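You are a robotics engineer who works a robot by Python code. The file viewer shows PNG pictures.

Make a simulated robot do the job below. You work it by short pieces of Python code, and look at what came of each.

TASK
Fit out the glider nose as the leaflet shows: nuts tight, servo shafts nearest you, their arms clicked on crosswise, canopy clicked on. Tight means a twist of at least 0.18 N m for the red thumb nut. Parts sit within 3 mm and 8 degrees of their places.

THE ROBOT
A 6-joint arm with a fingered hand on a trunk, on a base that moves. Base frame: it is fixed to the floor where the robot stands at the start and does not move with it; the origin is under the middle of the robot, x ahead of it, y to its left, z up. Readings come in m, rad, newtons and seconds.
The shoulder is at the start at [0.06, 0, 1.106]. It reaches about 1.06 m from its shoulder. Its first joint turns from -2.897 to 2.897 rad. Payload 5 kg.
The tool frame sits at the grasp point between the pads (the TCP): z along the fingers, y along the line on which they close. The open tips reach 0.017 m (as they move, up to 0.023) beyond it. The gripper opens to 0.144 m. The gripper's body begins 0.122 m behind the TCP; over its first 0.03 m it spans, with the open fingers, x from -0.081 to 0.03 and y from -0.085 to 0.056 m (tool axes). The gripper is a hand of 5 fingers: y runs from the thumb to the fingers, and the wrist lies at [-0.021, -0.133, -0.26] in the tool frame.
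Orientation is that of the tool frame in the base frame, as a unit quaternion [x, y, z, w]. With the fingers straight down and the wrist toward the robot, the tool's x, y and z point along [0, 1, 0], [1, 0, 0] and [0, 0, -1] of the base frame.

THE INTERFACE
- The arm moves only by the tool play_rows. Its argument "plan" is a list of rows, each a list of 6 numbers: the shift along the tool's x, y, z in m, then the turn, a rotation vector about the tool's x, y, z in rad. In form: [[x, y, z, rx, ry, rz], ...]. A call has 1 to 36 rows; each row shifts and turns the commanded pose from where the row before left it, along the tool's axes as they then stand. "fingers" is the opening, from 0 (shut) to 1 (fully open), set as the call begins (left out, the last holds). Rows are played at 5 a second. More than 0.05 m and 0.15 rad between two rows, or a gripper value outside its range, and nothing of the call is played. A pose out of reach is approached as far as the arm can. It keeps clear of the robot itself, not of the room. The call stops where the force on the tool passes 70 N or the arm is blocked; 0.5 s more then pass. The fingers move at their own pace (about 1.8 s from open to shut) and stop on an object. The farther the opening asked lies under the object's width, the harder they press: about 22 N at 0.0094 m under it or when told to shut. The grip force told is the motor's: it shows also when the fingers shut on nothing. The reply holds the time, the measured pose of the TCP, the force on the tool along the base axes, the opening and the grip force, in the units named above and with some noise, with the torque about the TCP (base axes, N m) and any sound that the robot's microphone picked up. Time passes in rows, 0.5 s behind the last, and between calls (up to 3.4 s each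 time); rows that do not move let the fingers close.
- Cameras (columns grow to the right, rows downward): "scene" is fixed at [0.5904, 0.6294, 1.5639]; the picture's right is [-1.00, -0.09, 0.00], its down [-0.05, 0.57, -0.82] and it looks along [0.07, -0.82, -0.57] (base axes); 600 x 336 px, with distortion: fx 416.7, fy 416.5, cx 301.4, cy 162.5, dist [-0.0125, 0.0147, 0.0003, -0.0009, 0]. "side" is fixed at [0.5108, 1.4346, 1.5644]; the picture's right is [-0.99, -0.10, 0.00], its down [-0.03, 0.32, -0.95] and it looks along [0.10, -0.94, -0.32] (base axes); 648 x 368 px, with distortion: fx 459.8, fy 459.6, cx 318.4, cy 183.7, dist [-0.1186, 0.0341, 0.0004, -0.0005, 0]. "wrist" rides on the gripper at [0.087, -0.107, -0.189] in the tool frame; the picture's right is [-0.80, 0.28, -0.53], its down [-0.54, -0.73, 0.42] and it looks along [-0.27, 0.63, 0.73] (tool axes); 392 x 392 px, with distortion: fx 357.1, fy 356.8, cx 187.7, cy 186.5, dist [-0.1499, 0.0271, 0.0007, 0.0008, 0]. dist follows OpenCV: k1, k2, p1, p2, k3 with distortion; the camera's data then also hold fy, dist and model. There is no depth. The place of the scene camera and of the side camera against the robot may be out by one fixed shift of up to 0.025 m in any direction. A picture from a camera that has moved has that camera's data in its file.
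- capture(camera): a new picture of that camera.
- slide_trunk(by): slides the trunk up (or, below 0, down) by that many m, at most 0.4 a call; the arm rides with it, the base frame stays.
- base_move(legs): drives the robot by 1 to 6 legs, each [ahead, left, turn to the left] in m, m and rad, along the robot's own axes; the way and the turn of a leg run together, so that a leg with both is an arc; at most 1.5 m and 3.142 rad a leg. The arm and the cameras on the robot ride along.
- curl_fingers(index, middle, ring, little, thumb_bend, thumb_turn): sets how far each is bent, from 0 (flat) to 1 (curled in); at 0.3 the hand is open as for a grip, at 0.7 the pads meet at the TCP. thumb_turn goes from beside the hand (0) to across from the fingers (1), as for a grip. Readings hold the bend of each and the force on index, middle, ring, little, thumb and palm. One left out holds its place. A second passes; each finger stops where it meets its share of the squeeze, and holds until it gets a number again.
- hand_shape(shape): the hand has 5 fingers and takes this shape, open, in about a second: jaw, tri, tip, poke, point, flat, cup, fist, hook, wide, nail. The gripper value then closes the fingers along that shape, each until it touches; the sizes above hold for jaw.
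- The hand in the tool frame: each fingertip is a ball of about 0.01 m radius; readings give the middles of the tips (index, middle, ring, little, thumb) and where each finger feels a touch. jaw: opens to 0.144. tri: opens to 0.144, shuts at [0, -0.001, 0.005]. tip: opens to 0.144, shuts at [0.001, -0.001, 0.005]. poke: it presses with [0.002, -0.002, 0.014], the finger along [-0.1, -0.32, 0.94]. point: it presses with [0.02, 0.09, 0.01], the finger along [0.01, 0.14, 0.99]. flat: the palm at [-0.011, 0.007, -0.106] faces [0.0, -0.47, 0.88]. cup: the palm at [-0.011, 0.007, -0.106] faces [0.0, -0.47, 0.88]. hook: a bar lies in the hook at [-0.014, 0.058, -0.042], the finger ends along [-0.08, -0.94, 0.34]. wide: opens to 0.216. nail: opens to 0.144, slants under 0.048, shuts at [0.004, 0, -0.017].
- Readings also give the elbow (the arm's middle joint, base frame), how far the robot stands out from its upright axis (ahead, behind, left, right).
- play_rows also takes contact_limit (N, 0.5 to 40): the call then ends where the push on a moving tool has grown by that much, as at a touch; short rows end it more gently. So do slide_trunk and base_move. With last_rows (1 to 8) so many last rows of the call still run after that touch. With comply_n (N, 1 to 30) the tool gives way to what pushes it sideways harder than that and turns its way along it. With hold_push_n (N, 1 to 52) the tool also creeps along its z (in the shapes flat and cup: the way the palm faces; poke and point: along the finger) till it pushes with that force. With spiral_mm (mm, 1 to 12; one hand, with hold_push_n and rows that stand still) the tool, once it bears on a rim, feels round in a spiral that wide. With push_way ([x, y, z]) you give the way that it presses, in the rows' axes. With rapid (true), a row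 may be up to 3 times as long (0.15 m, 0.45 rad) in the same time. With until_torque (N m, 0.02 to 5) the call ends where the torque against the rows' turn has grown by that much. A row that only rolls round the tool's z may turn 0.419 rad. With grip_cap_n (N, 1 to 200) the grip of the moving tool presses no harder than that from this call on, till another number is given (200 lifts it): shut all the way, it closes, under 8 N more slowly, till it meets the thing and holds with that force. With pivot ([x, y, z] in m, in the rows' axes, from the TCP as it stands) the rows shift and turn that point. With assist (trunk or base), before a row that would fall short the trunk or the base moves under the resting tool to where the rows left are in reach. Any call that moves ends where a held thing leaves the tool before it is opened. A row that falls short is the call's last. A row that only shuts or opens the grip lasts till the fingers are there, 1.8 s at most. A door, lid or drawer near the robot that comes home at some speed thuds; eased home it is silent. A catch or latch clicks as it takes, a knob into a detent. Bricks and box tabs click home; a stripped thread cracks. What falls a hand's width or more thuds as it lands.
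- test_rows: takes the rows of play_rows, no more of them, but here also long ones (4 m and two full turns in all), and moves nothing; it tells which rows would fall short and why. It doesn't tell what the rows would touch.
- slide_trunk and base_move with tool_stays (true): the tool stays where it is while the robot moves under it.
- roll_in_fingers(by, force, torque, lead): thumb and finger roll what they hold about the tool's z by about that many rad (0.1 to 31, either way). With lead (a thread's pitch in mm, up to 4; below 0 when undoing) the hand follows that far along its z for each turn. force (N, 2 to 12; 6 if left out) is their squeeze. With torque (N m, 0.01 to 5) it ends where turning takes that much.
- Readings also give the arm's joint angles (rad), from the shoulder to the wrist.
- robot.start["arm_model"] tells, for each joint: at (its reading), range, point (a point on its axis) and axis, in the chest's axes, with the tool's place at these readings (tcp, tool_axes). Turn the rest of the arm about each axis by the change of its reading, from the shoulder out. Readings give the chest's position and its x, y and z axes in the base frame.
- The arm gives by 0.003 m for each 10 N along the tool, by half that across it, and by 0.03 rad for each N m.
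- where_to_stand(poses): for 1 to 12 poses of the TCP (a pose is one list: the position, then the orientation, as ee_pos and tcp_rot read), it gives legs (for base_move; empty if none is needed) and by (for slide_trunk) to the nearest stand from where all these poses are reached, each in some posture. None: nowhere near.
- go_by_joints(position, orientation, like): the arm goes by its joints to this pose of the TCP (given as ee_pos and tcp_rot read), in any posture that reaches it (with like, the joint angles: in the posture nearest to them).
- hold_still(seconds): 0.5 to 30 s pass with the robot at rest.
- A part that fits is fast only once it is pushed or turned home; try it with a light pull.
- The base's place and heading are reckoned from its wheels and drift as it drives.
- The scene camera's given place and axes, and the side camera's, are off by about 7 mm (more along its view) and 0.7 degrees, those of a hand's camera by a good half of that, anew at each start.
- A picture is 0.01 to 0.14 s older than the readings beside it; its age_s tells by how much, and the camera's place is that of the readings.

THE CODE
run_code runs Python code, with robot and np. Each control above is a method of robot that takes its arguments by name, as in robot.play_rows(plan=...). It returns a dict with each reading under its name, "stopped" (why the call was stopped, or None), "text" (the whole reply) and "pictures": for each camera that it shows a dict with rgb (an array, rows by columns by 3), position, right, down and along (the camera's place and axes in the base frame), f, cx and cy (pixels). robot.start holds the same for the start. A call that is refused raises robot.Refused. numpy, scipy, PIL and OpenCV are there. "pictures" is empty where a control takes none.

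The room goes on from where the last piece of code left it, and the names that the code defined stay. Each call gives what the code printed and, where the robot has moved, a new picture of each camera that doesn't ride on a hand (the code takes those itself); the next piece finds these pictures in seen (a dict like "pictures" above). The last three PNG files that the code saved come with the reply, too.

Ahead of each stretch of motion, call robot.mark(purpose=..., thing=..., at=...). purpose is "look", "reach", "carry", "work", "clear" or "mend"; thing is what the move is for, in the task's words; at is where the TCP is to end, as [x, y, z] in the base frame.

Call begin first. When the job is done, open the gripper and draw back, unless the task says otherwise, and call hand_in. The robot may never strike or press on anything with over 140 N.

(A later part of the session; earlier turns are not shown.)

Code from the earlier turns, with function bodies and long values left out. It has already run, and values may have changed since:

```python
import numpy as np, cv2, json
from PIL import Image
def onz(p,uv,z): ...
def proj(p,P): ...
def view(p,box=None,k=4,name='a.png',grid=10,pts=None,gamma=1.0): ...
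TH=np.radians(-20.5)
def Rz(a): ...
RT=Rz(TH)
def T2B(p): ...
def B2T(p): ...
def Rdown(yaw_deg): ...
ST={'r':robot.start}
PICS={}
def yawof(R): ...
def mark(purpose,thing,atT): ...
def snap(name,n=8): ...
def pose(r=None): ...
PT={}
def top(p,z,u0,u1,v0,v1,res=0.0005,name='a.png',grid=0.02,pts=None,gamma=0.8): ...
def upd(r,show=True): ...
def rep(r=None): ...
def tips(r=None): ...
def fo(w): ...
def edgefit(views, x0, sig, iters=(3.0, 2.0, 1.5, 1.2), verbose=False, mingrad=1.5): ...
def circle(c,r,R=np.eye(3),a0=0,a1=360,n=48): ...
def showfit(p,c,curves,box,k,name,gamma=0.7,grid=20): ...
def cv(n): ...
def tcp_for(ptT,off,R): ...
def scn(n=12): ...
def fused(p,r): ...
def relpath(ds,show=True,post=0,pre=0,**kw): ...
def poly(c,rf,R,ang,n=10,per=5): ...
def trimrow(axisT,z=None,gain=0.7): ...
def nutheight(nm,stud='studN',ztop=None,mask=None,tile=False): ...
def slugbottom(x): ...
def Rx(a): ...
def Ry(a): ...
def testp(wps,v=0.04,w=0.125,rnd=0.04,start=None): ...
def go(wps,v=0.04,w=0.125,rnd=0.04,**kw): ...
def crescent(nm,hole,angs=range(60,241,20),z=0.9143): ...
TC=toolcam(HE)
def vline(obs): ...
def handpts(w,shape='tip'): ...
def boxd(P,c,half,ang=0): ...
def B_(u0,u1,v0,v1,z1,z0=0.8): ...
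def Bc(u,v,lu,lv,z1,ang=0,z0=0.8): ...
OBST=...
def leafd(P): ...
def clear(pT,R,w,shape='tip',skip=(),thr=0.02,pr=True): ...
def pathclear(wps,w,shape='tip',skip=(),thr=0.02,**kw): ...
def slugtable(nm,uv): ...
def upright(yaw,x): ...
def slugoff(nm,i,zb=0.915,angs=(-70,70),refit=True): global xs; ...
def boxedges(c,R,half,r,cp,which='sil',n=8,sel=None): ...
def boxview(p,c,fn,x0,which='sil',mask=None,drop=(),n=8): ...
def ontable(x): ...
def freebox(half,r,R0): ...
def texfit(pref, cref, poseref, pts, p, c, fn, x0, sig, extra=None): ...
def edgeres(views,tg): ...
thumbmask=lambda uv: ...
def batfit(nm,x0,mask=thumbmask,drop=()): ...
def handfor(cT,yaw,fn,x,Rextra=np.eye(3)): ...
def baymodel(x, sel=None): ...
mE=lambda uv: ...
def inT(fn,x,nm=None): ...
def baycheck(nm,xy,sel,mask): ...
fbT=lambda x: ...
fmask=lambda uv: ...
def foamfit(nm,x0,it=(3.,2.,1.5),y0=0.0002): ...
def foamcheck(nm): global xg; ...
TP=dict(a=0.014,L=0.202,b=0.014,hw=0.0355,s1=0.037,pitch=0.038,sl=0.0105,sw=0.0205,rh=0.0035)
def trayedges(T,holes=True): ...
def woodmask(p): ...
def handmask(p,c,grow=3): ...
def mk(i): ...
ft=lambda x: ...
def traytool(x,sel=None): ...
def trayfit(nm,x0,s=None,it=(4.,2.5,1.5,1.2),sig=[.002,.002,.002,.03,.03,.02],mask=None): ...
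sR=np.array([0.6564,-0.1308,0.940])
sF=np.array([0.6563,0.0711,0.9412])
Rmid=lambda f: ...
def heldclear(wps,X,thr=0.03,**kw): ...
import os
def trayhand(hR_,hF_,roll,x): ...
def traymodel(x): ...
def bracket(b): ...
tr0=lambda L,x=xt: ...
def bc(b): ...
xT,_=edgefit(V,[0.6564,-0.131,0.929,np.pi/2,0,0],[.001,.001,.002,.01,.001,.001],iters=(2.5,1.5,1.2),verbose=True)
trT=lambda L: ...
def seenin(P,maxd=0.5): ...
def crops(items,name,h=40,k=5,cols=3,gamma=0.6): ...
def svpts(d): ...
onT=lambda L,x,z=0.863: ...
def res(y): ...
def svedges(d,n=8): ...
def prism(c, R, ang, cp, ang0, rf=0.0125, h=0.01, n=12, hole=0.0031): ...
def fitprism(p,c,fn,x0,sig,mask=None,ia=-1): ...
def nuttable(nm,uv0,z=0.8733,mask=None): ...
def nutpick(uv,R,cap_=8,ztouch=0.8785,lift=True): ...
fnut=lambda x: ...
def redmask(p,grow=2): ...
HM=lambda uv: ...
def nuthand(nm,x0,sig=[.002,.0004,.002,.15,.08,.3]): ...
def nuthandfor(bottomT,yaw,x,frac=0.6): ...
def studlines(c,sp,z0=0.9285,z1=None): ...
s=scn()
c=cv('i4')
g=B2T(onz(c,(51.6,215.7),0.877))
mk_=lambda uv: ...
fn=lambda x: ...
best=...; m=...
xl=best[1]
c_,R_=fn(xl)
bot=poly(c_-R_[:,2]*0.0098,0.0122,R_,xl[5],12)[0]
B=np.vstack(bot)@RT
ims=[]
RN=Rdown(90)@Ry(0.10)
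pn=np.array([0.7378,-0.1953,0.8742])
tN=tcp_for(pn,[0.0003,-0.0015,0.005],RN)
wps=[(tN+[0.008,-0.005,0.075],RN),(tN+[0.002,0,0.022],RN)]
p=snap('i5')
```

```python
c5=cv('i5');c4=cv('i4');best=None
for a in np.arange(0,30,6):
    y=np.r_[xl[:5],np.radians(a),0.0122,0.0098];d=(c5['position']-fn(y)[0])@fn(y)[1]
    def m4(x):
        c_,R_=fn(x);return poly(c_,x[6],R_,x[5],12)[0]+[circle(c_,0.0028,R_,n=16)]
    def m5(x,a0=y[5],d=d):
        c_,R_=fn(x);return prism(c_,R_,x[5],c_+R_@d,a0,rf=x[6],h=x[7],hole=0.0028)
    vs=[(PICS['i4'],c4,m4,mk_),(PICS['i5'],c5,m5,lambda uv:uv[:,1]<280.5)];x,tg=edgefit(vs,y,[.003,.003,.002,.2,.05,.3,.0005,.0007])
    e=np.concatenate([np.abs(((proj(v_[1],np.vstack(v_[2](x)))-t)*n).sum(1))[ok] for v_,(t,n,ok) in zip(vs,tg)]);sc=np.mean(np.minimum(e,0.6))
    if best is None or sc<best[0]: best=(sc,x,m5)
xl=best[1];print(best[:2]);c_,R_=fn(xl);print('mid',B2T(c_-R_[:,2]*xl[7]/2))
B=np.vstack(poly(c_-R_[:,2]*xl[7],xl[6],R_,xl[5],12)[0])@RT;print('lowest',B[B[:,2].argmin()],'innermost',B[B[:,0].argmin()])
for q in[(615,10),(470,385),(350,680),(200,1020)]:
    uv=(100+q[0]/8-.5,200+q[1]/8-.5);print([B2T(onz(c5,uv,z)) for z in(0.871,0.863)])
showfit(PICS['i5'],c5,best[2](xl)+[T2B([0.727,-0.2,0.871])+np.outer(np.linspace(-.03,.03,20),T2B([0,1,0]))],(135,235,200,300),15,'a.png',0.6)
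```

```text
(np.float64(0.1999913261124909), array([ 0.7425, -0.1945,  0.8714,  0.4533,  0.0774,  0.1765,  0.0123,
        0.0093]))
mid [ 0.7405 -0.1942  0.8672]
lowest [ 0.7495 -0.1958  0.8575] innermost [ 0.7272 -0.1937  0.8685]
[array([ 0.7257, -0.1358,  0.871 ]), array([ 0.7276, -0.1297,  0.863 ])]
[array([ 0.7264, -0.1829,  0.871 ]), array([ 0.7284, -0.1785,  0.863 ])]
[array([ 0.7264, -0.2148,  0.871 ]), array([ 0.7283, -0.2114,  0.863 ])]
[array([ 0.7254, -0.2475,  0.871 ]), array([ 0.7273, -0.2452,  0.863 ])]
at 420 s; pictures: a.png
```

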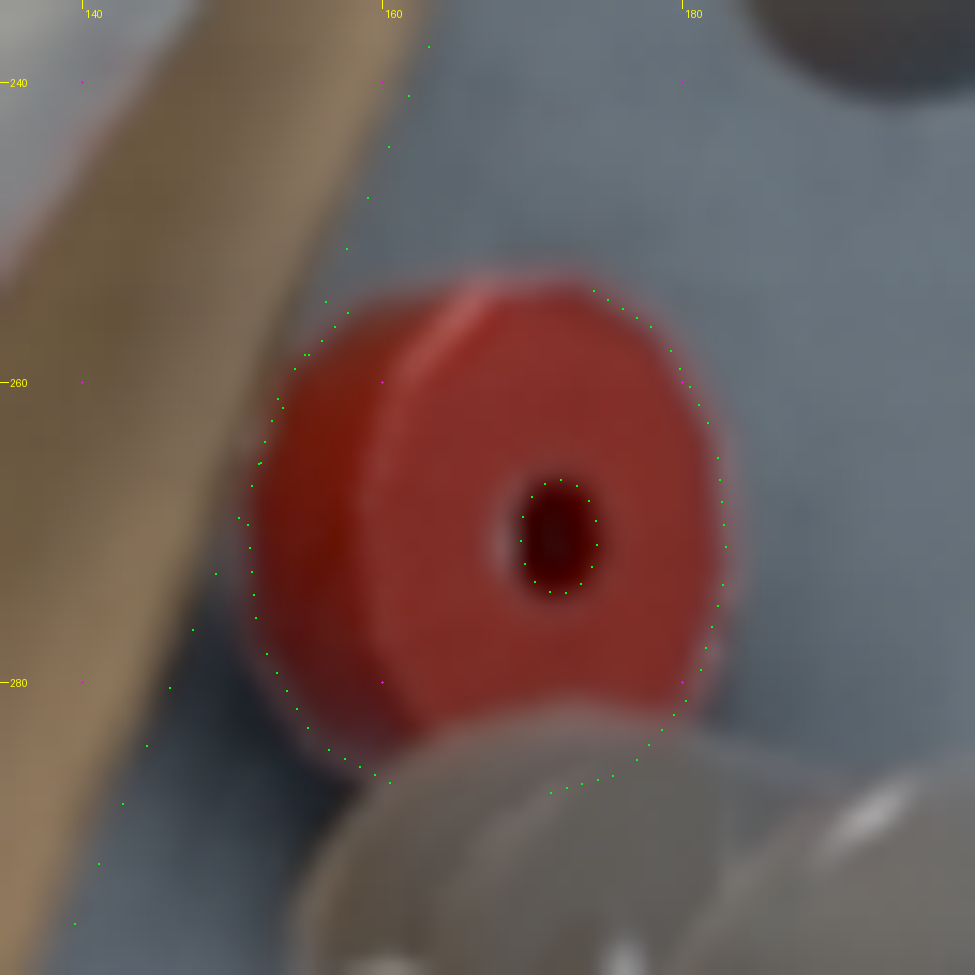

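```python
r=nutpick([0.7397,-0.1966],RN,cap_=8,ztouch=0.879)
r=relpath([[0.001,0,0.004],[0.001,0,0.005],[0,0,0.005]],post=3);tips()
p=snap('i6');view(p,(140,215,220,305),11,'a.png',10,gamma=0.6)
```

```text
t422.3 T [ 0.738  -0.1943  0.8775] yaw 90.3 z [-0.097 -0.001] F [-0.3  0.6  1.1] Tq [-0.02  0.02  0.  ] w 0.0357 gf 0.0 ff [0.2, 0.1, 0.1, 0.0, 0.3, 0.0] STOP:stopped in row 9: the force on the tool changed by as much as was asked; the commanded pose now lies on the row's line, as far along as the tool got
    ["stopped in row 9: the force on the tool changed by as much as was asked; the commanded pose now lies on the row's line, as far along as the tool got"]
tips [0.0003, 0.0284, 0.0056] [-0.0001, -0.0289, 0.0042] mid [-0.0131, -0.0044, -0.0675]
t423.1 T [ 0.738  -0.1946  0.8774] yaw 90.2 z [-0.096 -0.   ] F [ 0.2 -0.6  5.3] Tq [-0.03 -0.01 -0.05] w 0.0369 gf 0.1 ff [2.2, 0.0, 0.0, 0.1, 2.1, 0.0] 
    ['mean force: [-0.02, 0.16, 2.89]', 'touch: [[0.0035, 0.03, 0.0182], -, -, -, [-0.008, -0.0319, 0.0158]]']
t424.8 T [ 0.7383 -0.1945  0.8776] yaw 90.2 z [-0.097 -0.001] F [ 0.8 -0.   1.9] Tq [-0.02 -0.02 -0.03] w 0.0199 gf 7.8 ff [7.7, 0.0, 0.1, 0.0, 8.7, 0.0] 
    ['mean force: [0.42, 0.52, 3.25]', 'touch: [[0.0017, 0.0117, 0.006], -, -, -, [-0.0018, -0.0147, 0.007]]']
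tips [0.0005, 0.019, 0.0059] [-0.0001, -0.0219, 0.0036] mid [-0.0118, -0.0051, -0.0761]
t426.2 T [ 0.7399 -0.1951  0.8904] yaw 90.3 z [-0.097 -0.001] F [-0.2 -0.4 -0.3] Tq [-0.03  0.01 -0.01] w 0.0198 gf 7.6 ff [7.9, 0.0, 0.0, 0.1, 7.5, 0.1] 
    ['mean force: [0.1, -0.05, -0.03]', 'touch: [[0.0007, 0.0119, 0.0054], -, -, -, [-0.0015, -0.0132, 0.0049]]']
tips [0.0005, 0.019, 0.0059] [-0.0001, -0.0219, 0.0036] mid [-0.0122, -0.0035, -0.0831]
at 426 s; pictures: scene, side, a.png
```

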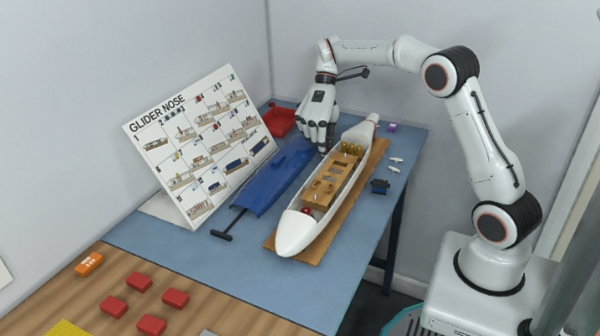

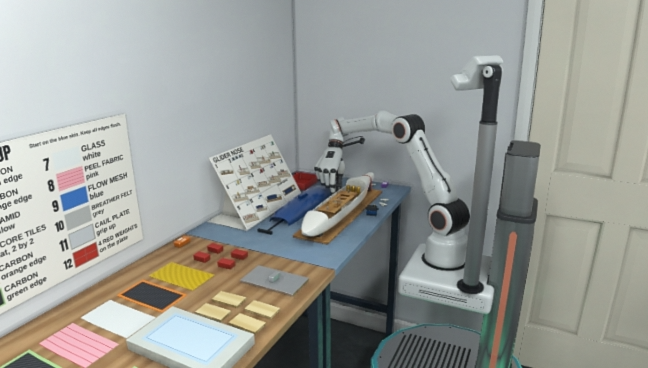

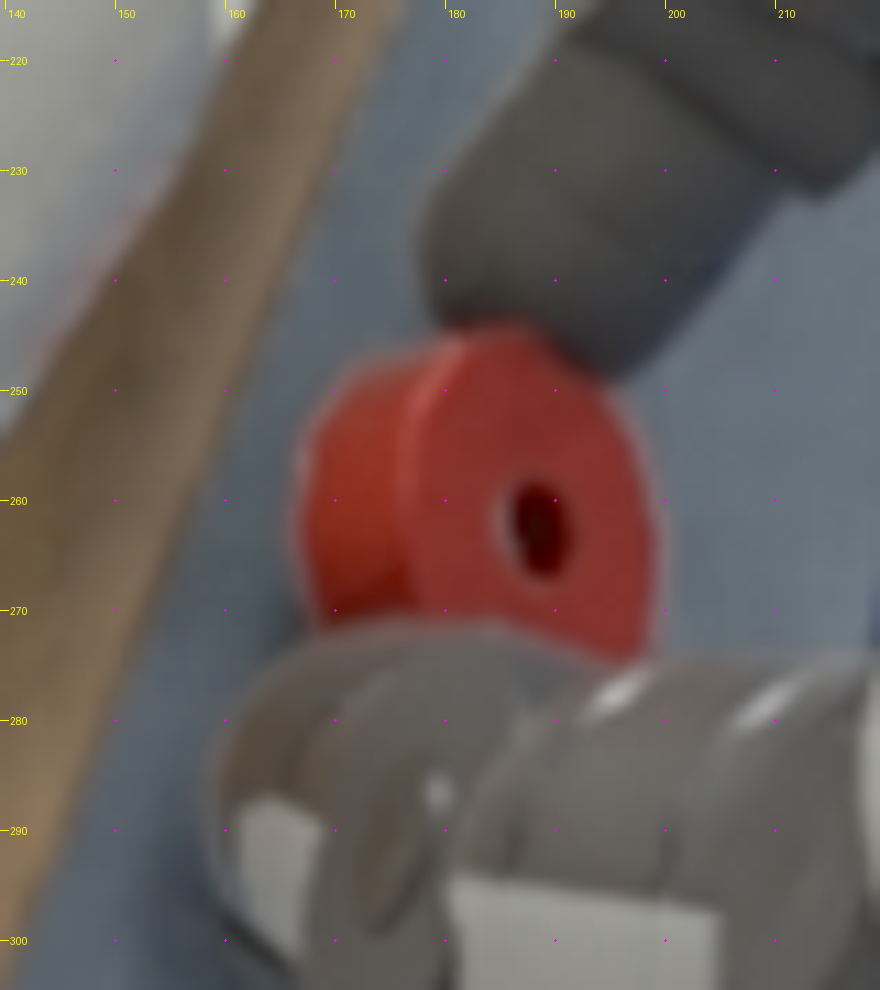

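```python
pp,RR=pose();RN0=RR.T@Rz(TH)@Ry(0.45)@Rx(0.05)
HM=lambda uv:~((uv[:,1]>269)&(uv[:,0]>166)&(uv[:,0]<197))&(uv[:,1]<273)&~((uv[:,0]>178)&(uv[:,0]<196)&(uv[:,1]<251))
t0_=onz(TC,(188.4,262.8),0.003);print(t0_)
d=t0_-TC['position'];t0_=t0_+d*(-0.0012-t0_[1])/d[1];print(t0_)
xnh,m=nuthand('i6',np.r_[t0_,0,0,0],sig=[.002,.0004,.002,.1,.1,.3])
showfit(p,TC,m(xnh),(140,215,220,305),11,'a.png',0.6)
tg,Rh=nuthandfor([sR[0],sR[1],0.9445],85,xnh,1.0);print(tg,B2T(Rh[:,2]),yawof(Rh))
wps=[([0.743,-0.195,0.93],None),([0.74,-0.185,0.975],None),(tg+[0.012,-0.008,0.025],Rh),(tg,Rh)]
print(testp(wps,v=0.02,w=0.1,rnd=0.012));pathclear(wps,0.02,'tip',v=0.02,rnd=0.012,skip=('table',))
```

```text
[-0.003  -0.0007  0.003 ]
[-0.0025 -0.0012  0.0021]
nut [-0.0035 -0.001   0.0025 -0.1143  0.0365  0.2193] score 0.174 top [ 0.7432 -0.1961  0.8876] bottom [ 0.7385 -0.1968  0.8788] axis [0.467 0.064 0.882]
[ 0.6523 -0.1295  0.9555] [ 0.383   0.0288 -0.9233] 85.70168763720567
(True, 'every row is in reach\n')
  path clear: [(9, 'studR', 'th1'), (16, 'slug2', 'th1'), (17, 'slug3', 'th1'), (18, 'board', 'idx1')]
at 426 s; pictures: scene, side, a.png
```

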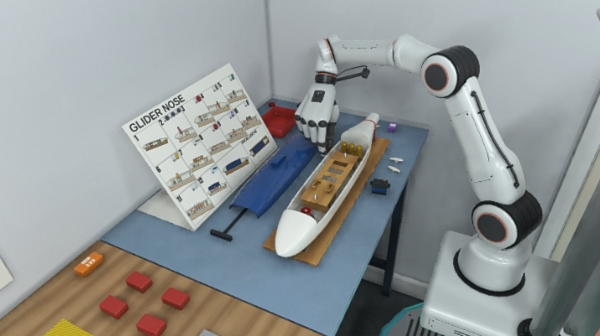

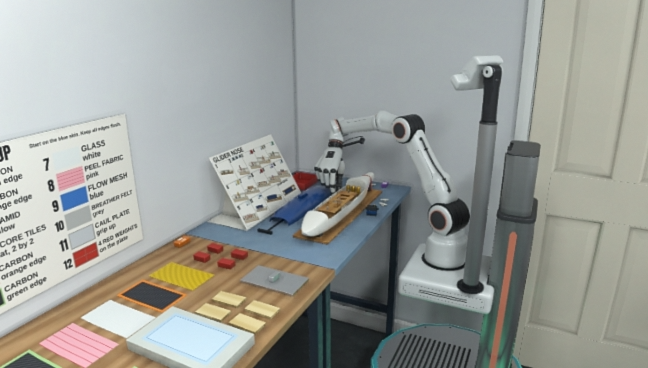

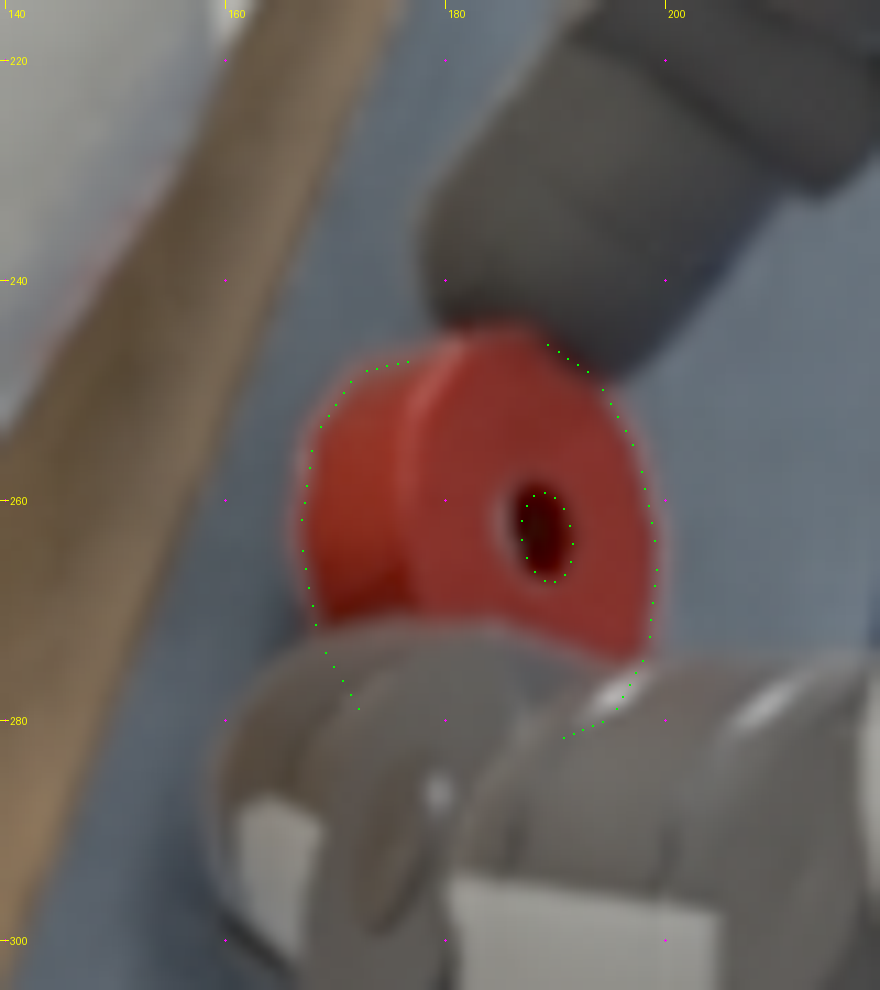

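```python
mark('carry','red nut',tg-[0,0,0.010])
r=go(wps,v=0.02,w=0.1,rnd=0.012,post=1);tips()
p=snap('i7');xnh,m=nuthand('i7',xnh,sig=[.002,.0004,.002,.05,.05,.3])
c=cv('i7');pp,RR=fused(p,p['r'])
showfit(p,c,[pp+L@RR.T for L in m(xnh)]+studlines(c,sR)+[circle([sR[0],sR[1],0.9285],0.0034,n=16)@RT.T],(130,225,210,295),14,'a.png')
view(p,(130,225,210,295),14,'b.png',10,gamma=0.7)
s=scn();view(s,(325,130,375,170),22,'c.png',10,gamma=0.8)
```

```text
t429.0 T [ 0.6514 -0.1293  0.956 ] yaw 85.7 z [0.381 0.027] F [0.6 0.  0.2] Tq [0.   0.02 0.  ] w 0.0199 gf 8.3 ff [7.2, 0.0, 0.0, 0.1, 6.9, 0.1] 
    ['touch: [[0.0013, 0.0121, 0.0062], -, -, -, [-0.0002, -0.0137, 0.0056]]']
tips [0.0005, 0.019, 0.0059] [0.0009, -0.0226, 0.0043] mid [-0.0122, -0.0035, -0.0831]
nut [-0.0029 -0.0008  0.0027 -0.0832  0.0192  0.2387] score 0.228 top [ 0.655  -0.1303  0.9546] bottom [ 0.6551 -0.13    0.9446] axis [-0.018 -0.028  0.999]
at 429 s; pictures: scene, side, a.png, b.png, c.png
```

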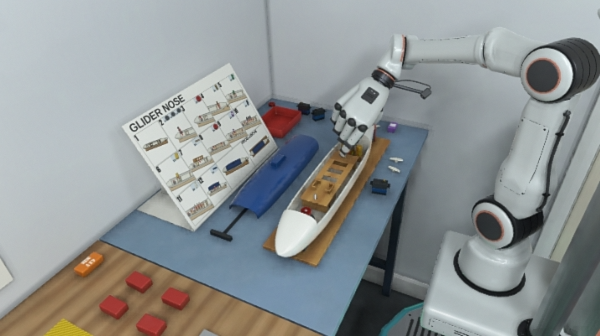

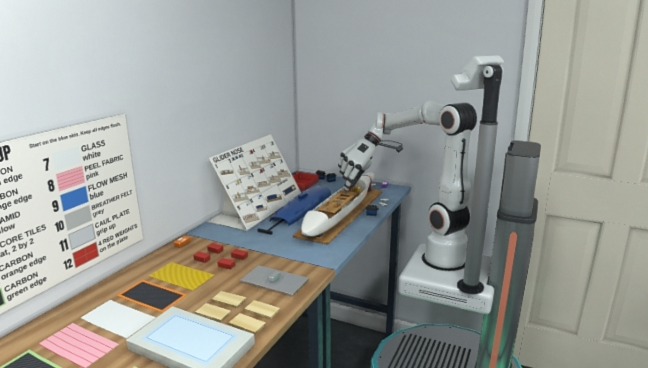

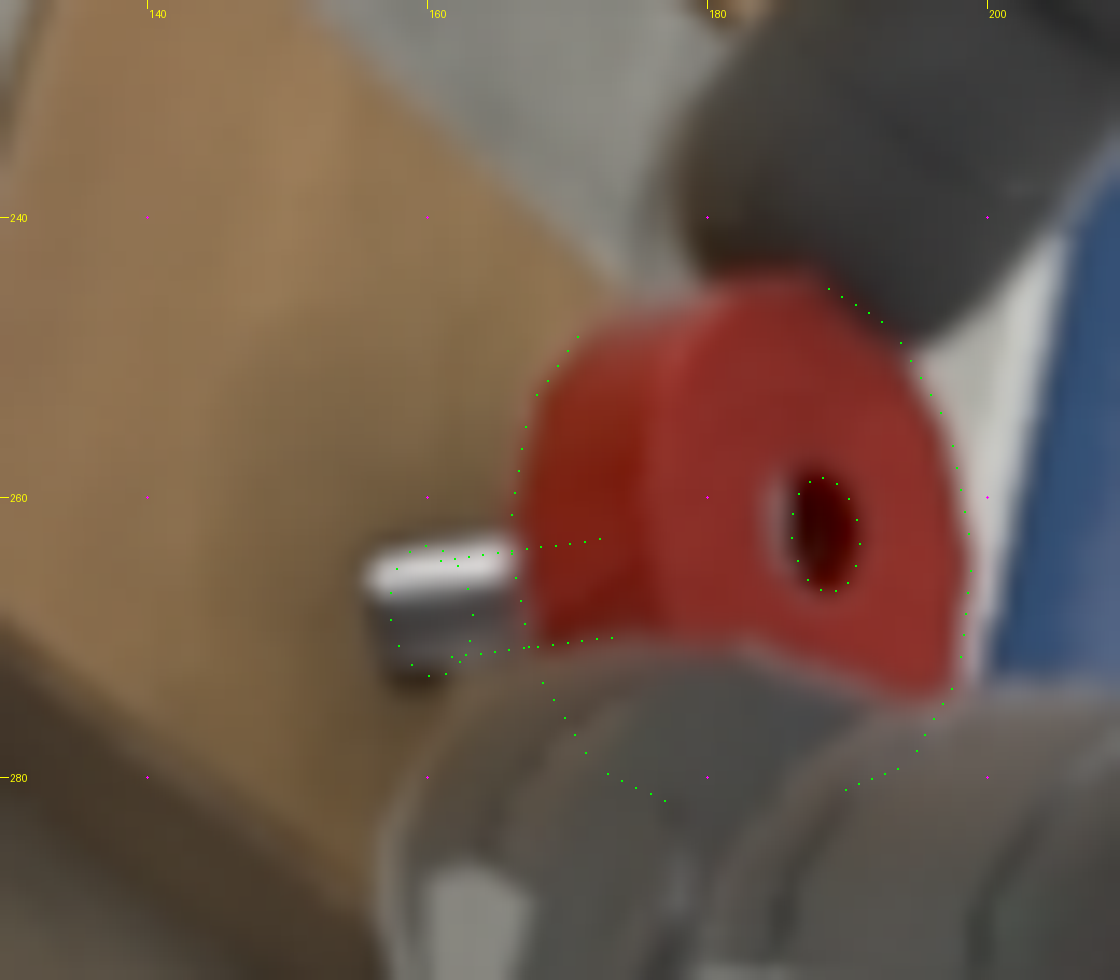

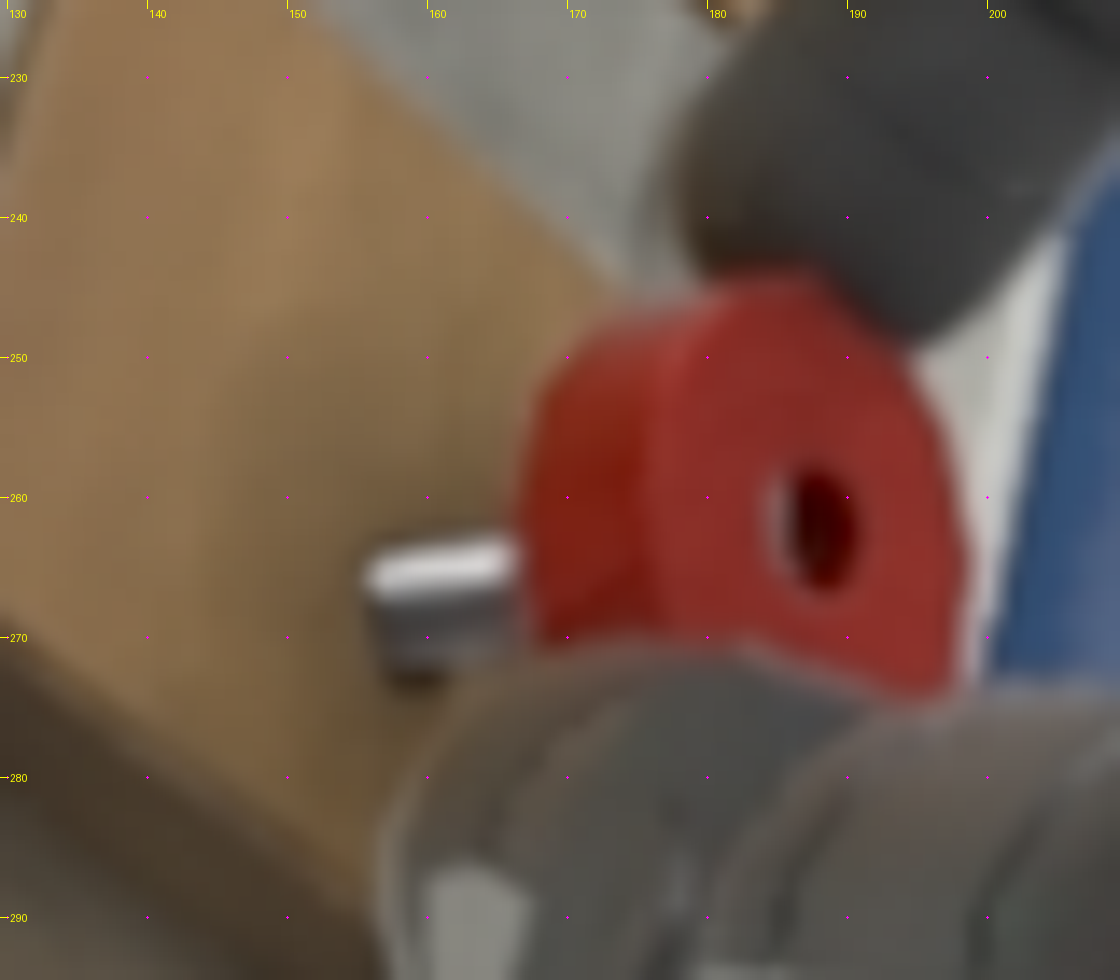

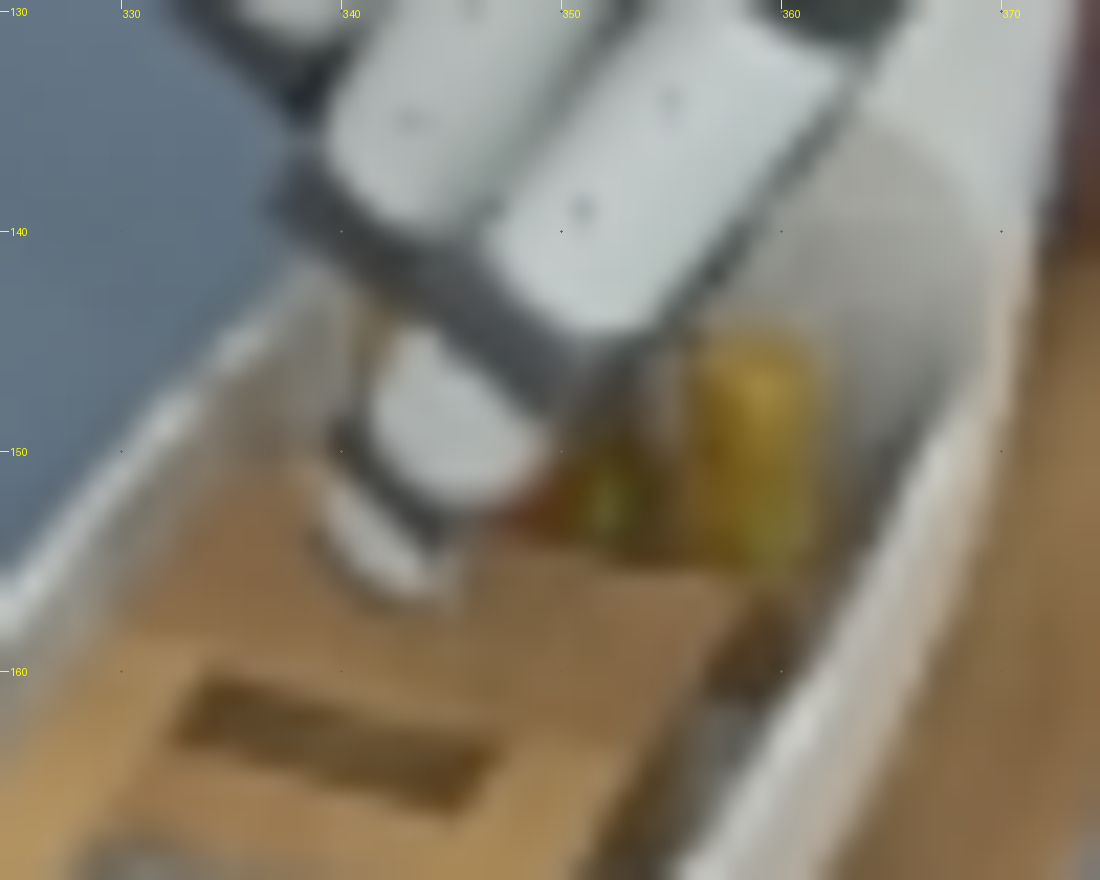

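```python
def trayview(nm,free=(.002,.002,1e-5,.003),sel=None,mask=None,pr=True):
    p=PICS[nm];E=trayedges(TP,False)
    mm=lambda x:[(E[k]@Rz(x[3]).T+x[:3])@RT.T for k in (sel or E)]
    hm=handmask(p,None);rm=redmask(p,3)
    V=[(p,cv(nm),mm,mask or (lambda uv:hm(uv)&~rm(uv)))]
    x,tg=edgefit(V,xT[:4],list(free),iters=(3,2.,1.5,1.2),verbose=pr);return x,mm
xv,mm=trayview('i7');xv2,_=trayview('i7',(.002,.002,.002,.003))
showfit(p,c,mm(xv),(90,60,260,320),5,'a.png',0.7)
o=proj(c,T2B(sR))[0]
for dd in([.001,0,0],[0,.001,0],[0,0,.001]): print(dd,(proj(c,T2B(sR+dd))[0]-o).round(2))
```

```text
fit [ 0.6551 -0.1318  0.9284  1.575 ] sd [0.0001 0.0001 0.     0.0011] n 119 med px 0.1816260921793492
fit [ 0.6543 -0.1328  0.9294  1.5757] sd [0.0002 0.0003 0.0002 0.0011] n 117 med px 0.1119933681911919
[0.001, 0, 0] [0.8  0.66]
[0, 0.001, 0] [ 0.3  -1.24]
[0, 0, 0.001] [ 1.11 -0.14]
at 429 s; pictures: a.png
```

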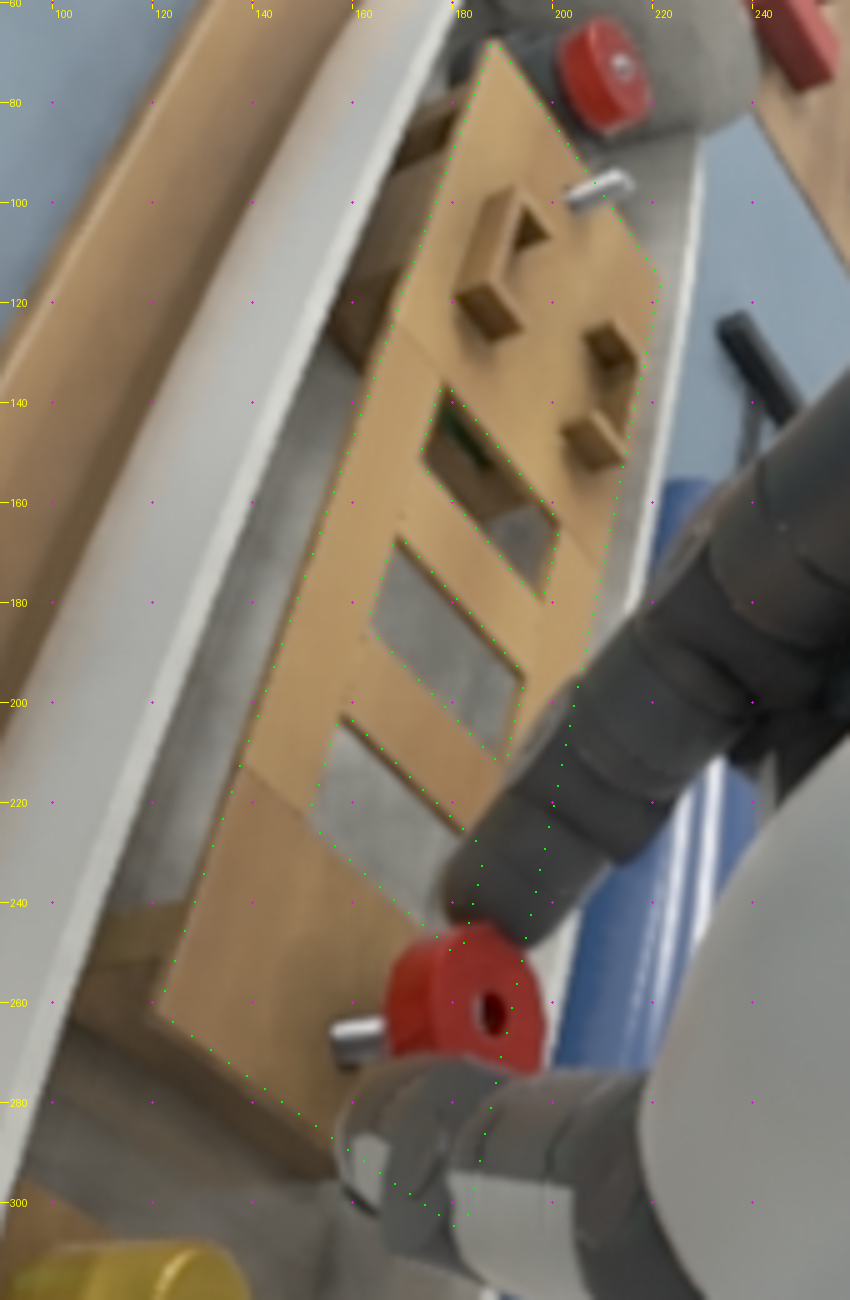

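```python
r=relpath([[-0.0003,-0.001,-0.0015]]+[[0,0,-0.0012]]*7,contact_limit=2);tips()
def nutlook(nm):
    global xnh
    p=snap(nm);xnh,m=nuthand(nm,xnh,sig=[.002,.0004,.002,.05,.05,.3]);xv,mm=trayview(nm);c=cv(nm);pp,RR=fused(p,p['r'])
    view(p,(130,225,210,295),14,'b.png',10,gamma=0.7);return xv
xv=nutlook('i8')
```

```text
t431.0 T [ 0.6512 -0.1293  0.9471] yaw 85.8 z [0.38  0.028] F [ 1.3 -0.9  0.7] Tq [ 0.   -0.03  0.  ] w 0.02 gf 8.3 ff [6.7, 0.0, 0.1, 0.1, 7.0, 0.1] 
    ['touch: [[0.0009, 0.0112, 0.0059], -, -, -, [-0.0013, -0.0131, 0.0053]]']
tips [0.0005, 0.019, 0.0059] [0.0009, -0.0226, 0.0043] mid [-0.0122, -0.0035, -0.0831]
nut [-0.0038 -0.0006  0.0033 -0.1073  0.0079  0.234 ] score 0.229 top [ 0.6559 -0.1301  0.9455] bottom [ 0.6562 -0.1301  0.9355] axis [-0.026 -0.004  1.   ]
fit [ 0.6553 -0.131   0.9284  1.5753] sd [0.0001 0.0001 0.     0.0012] n 125 med px 0.2561451231880991
at 431 s; pictures: scene, side, b.png
```

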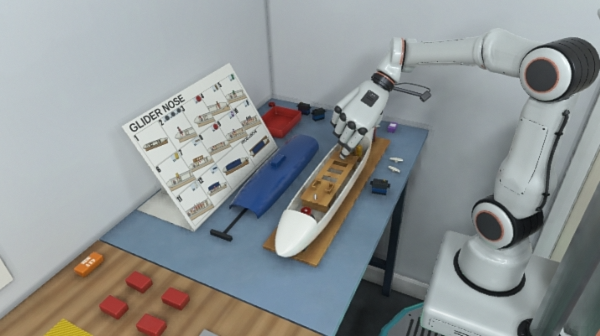

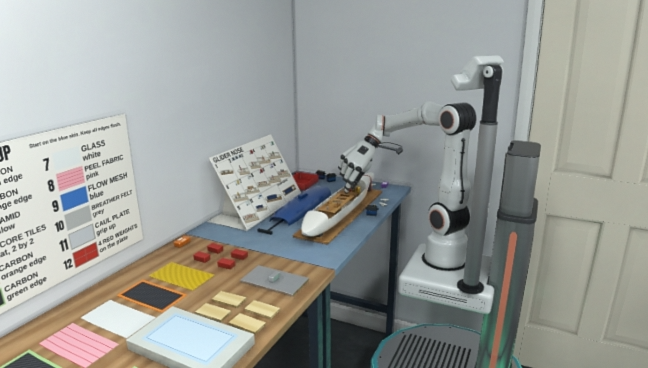

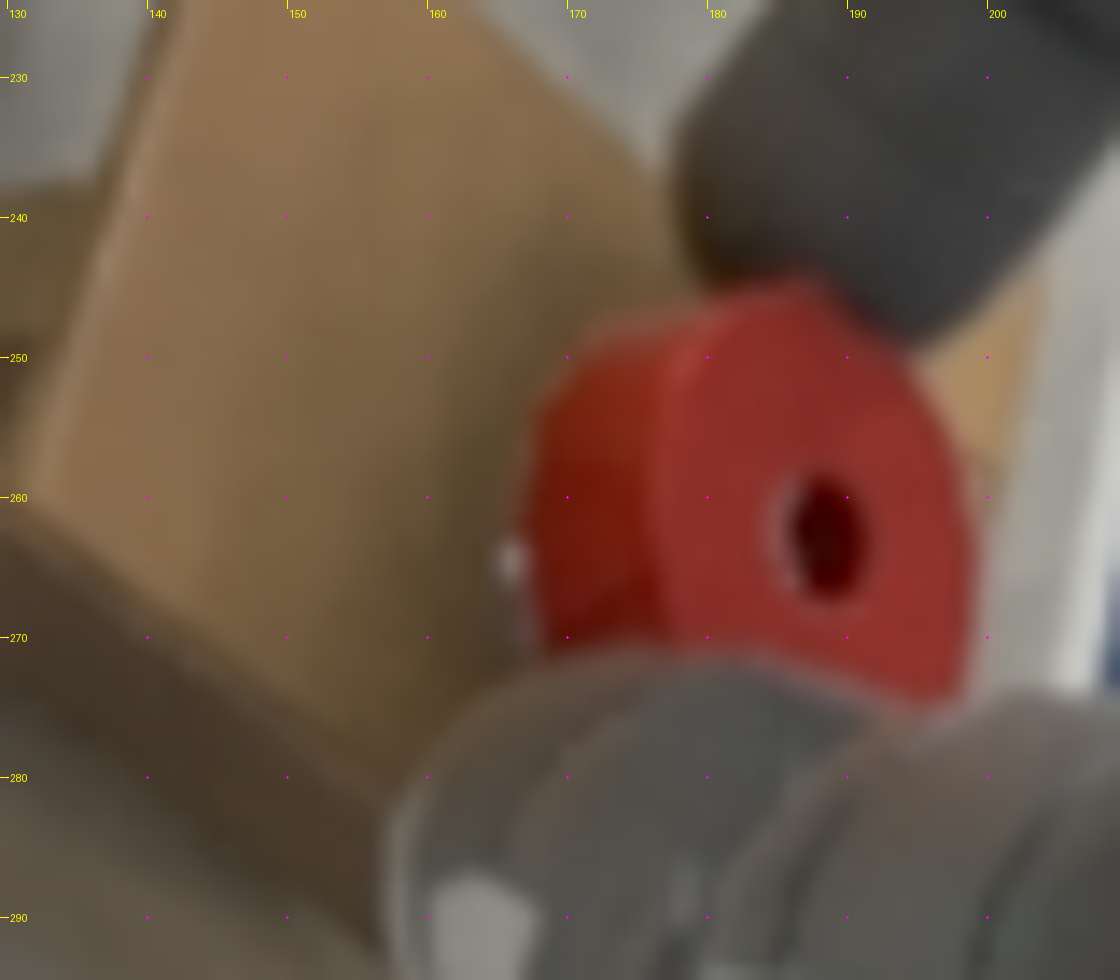

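```python
r=relpath([[-0.0003,0,-0.001]],show=False)
mark('work','red nut',[sR[0],sR[1],0.945])
ax=np.array([0.6562,-0.1306])
r=go([([0.6535,-0.1298,0.9475],Rdown(88)@Ry(-0.22)),([ax[0],ax[1],0.9455],Rdown(92))],w=0.11,rnd=0,fingers=fo(0.033),pre=2);tips()
p=snap('i9');view(p,(130,215,230,305),11,'a.png',10,gamma=0.7)
PT['studR']=sR;PT['studF']=sF
h,_=nutheight('i9','studR',0.9415,mask=lambda uv:uv[:,1]<278)
```

```text
t434.3 T [ 0.6554 -0.1293  0.9445] yaw 91.8 z [-0.001  0.   ] F [0.1 0.5 0.4] Tq [-0.1   0.03  0.02] w 0.033 gf 0.0 ff [0.0, 0.1, 0.1, 0.0, 0.0, 0.0] 
tips [-0.0005, 0.0275, 0.0057] [0.0005, -0.0276, 0.0034] mid [-0.012, -0.0058, -0.0667]
i9 stud above nut top mm -3.0 nut in tool [-0.0019  0.0001  0.003 ] facet 22
at 434 s; pictures: scene, side, a.png
```

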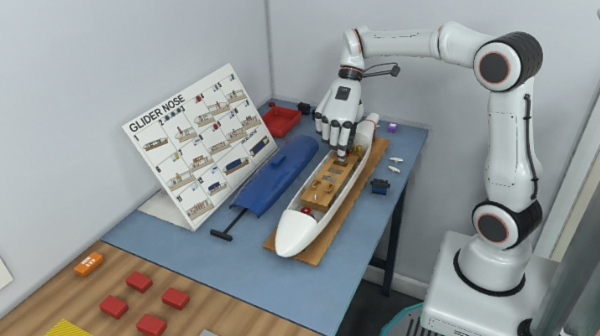

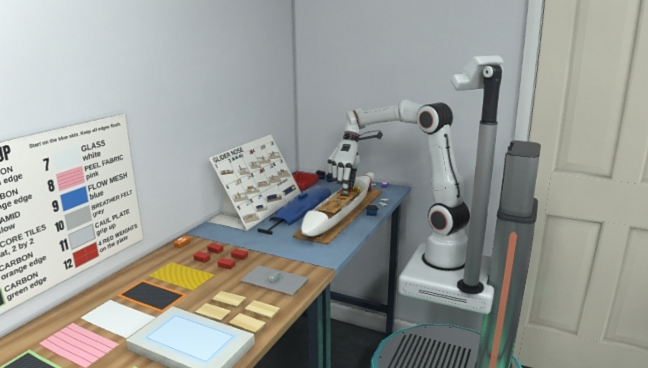

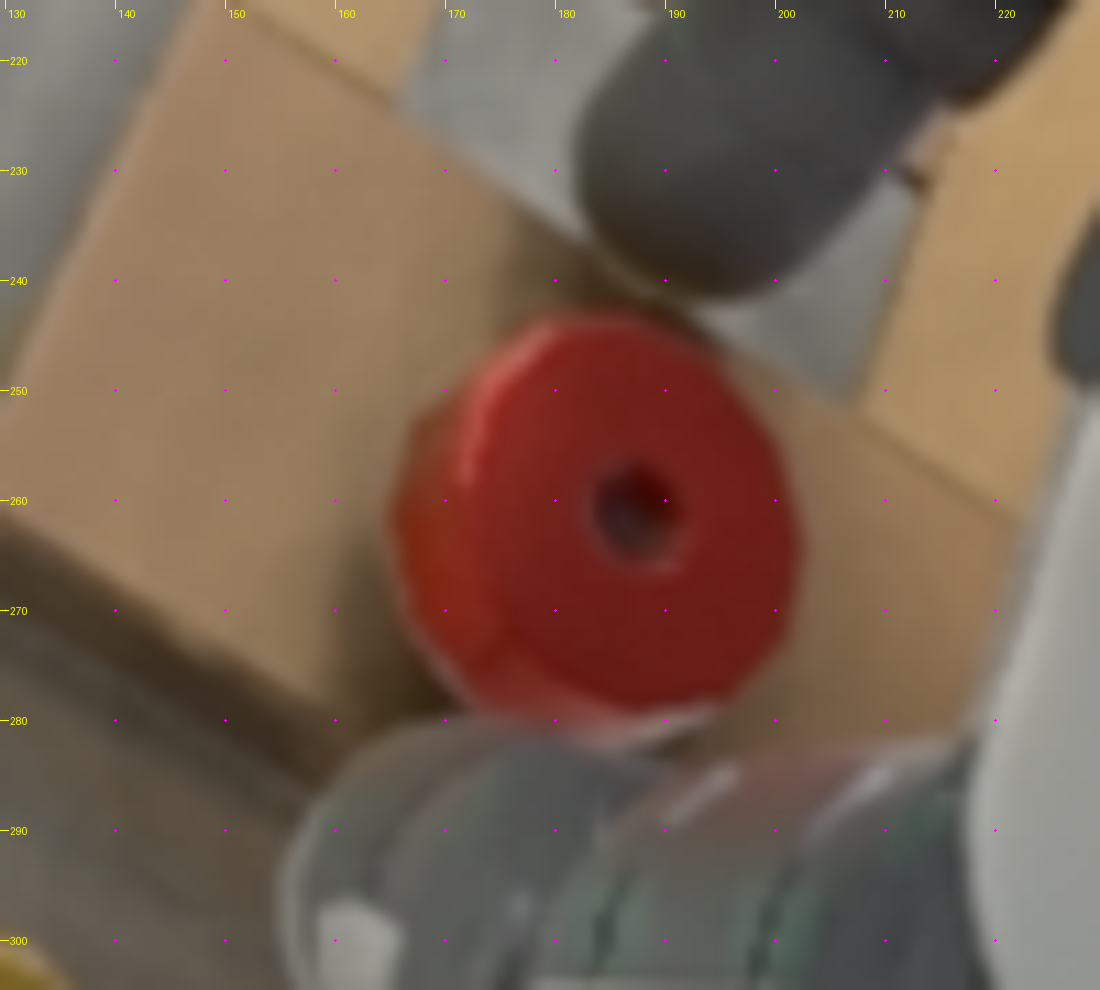

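```python
ax=np.array([0.6565,-0.1304])
def rollrows(deg,step):
    a=np.radians(deg);n=int(np.ceil(abs(a)/step));return [[0,0,0,0,0,float(a/n)]]*n
rows=[trimrow(ax,0.9448,1.0),[0.]*6]+rollrows(228,0.3)
print(robot.test_rows(plan=rows)['text'].split('fingertips')[0])
r=upd(robot.play_rows(plan=rows,fingers=0.0,grip_cap_n=7,until_torque=0.1));tips();print(r['joint angles'])
p=snap('j1');view(p,(130,215,230,305),11,'a.png',10,gamma=0.7)
```

```text
every row is in reach

t438.4 T [ 0.6569 -0.1308  0.9452] yaw -136.1 z [0.003 0.001] F [-1.8 -0.6  0. ] Tq [ 0.    0.02 -0.01] w 0.0217 gf 7.3 ff [6.5, 0.1, 0.0, 0.0, 4.3, 0.0] 
    ['touch: [[0.0007, 0.0125, 0.0064], -, -, -, [0.0004, -0.012, 0.0041]]']
tips [0.0009, 0.0199, 0.0064] [0.0012, -0.0206, 0.0044] mid [-0.0117, -0.0029, -0.0841]
[-0.056, 0.173, 0.0, 1.646, -1.248, 2.286, 1.599]
at 438 s; pictures: scene, side, a.png
```

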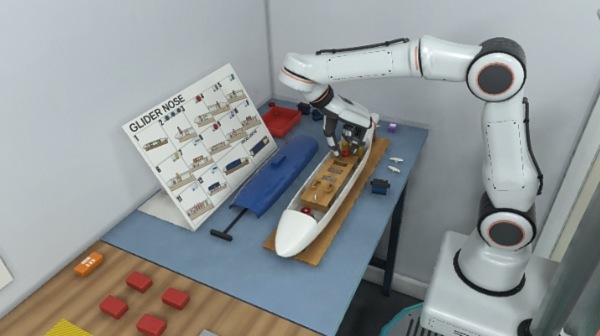

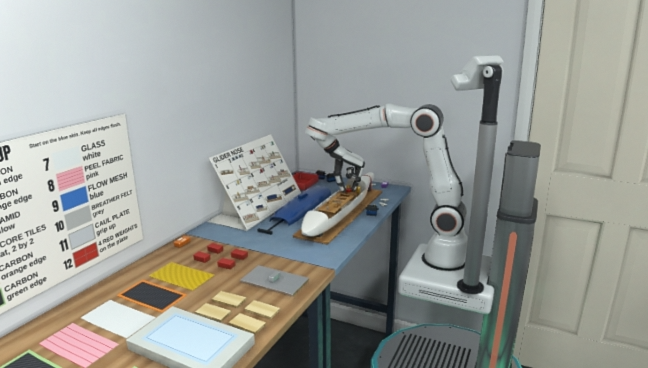

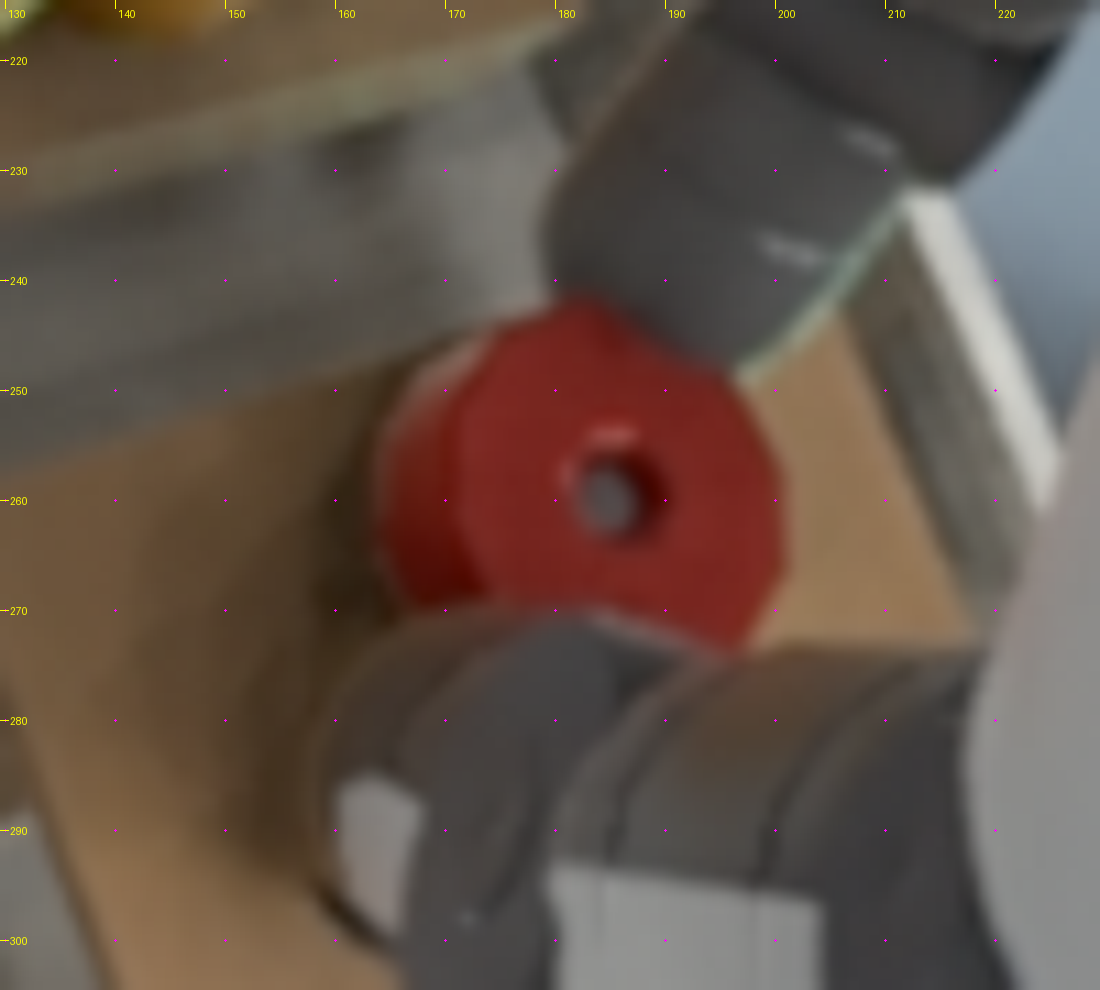

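```python
def stroke2(ax,z,y0=92,y1=-136,cap_=7,tq=0.1,nm=None,lift=0.0,wopen=0.033):
    back=rollrows(yawof(pose()[1])-y0,0.41);n=len(back);back=[list(b) for b in back]
    pre=[[0,0,0,0,0,0.]]
    if lift:
        pre=[[0,0,-lift*0.5,0,0,0.]];back[0][2]=-lift*0.5
    r=upd(robot.play_rows(plan=pre+back,fingers=fo(wopen)),False)
    if r['stopped']: rep();return r
    if nm: snap(nm)
    rows=[trimrow(ax,z,0.8),[0.]*6]+rollrows(yawof(pose()[1])-y1,0.3)
    r=upd(robot.play_rows(plan=rows,fingers=0.0,grip_cap_n=cap_,until_torque=tq));return r
for i in(2,3):
    r=stroke2(ax,0.9446,nm='j%do'%i);snap('j%d'%i)
    if r['stopped']: break
crops([(n,sR) for n in('i9','j2o','j3o','j1','j2','j3')],'a.png',h=25,k=10,gamma=0.7)
```

```text
t445.4 T [ 0.6549 -0.1314  0.9454] yaw -7.8 z [-0.004  0.009] F [ 0.9 -2.1 -0.8] Tq [-0.04 -0.05 -0.04] w 0.0194 gf 7.2 ff [6.8, 0.1, 0.0, 0.0, 6.1, 0.0] STOP:stopped in row 9: the torque grew by the amount asked; the commanded pose is now the measured one
    ['touch: [[0.0009, 0.013, 0.0071], -, -, -, [0.0012, -0.0121, 0.0038]]', 'stopped in row 9: the torque grew by the amount asked; the commanded pose is now the measured one']
Traceback (most recent call last):
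  File "code168", line 14, in <module>
    crops([(n,sR) for n in('i9','j2o','j3o','j1','j2','j3')],'a.png',h=25,k=10,gamma=0.7)
    ~~~~~^^^^^^^^^^^^^^^^^^^^^^^^^^^^^^^^^^^^^^^^^^^^^^^^^^^^^^^^^^^^^^^^^^^^^^^^^^^^^^^^
  File "code149", line 12, in crops
    p=PICS[n] if isinstance(n,str) else n;c=cv(n) if isinstance(n,str) else n;q=proj(c,T2B(P))[0].round().astype(int)
      ~~~~^^^
KeyError: 'j3o'
at 445 s; pictures: scene, side, t_.png
```

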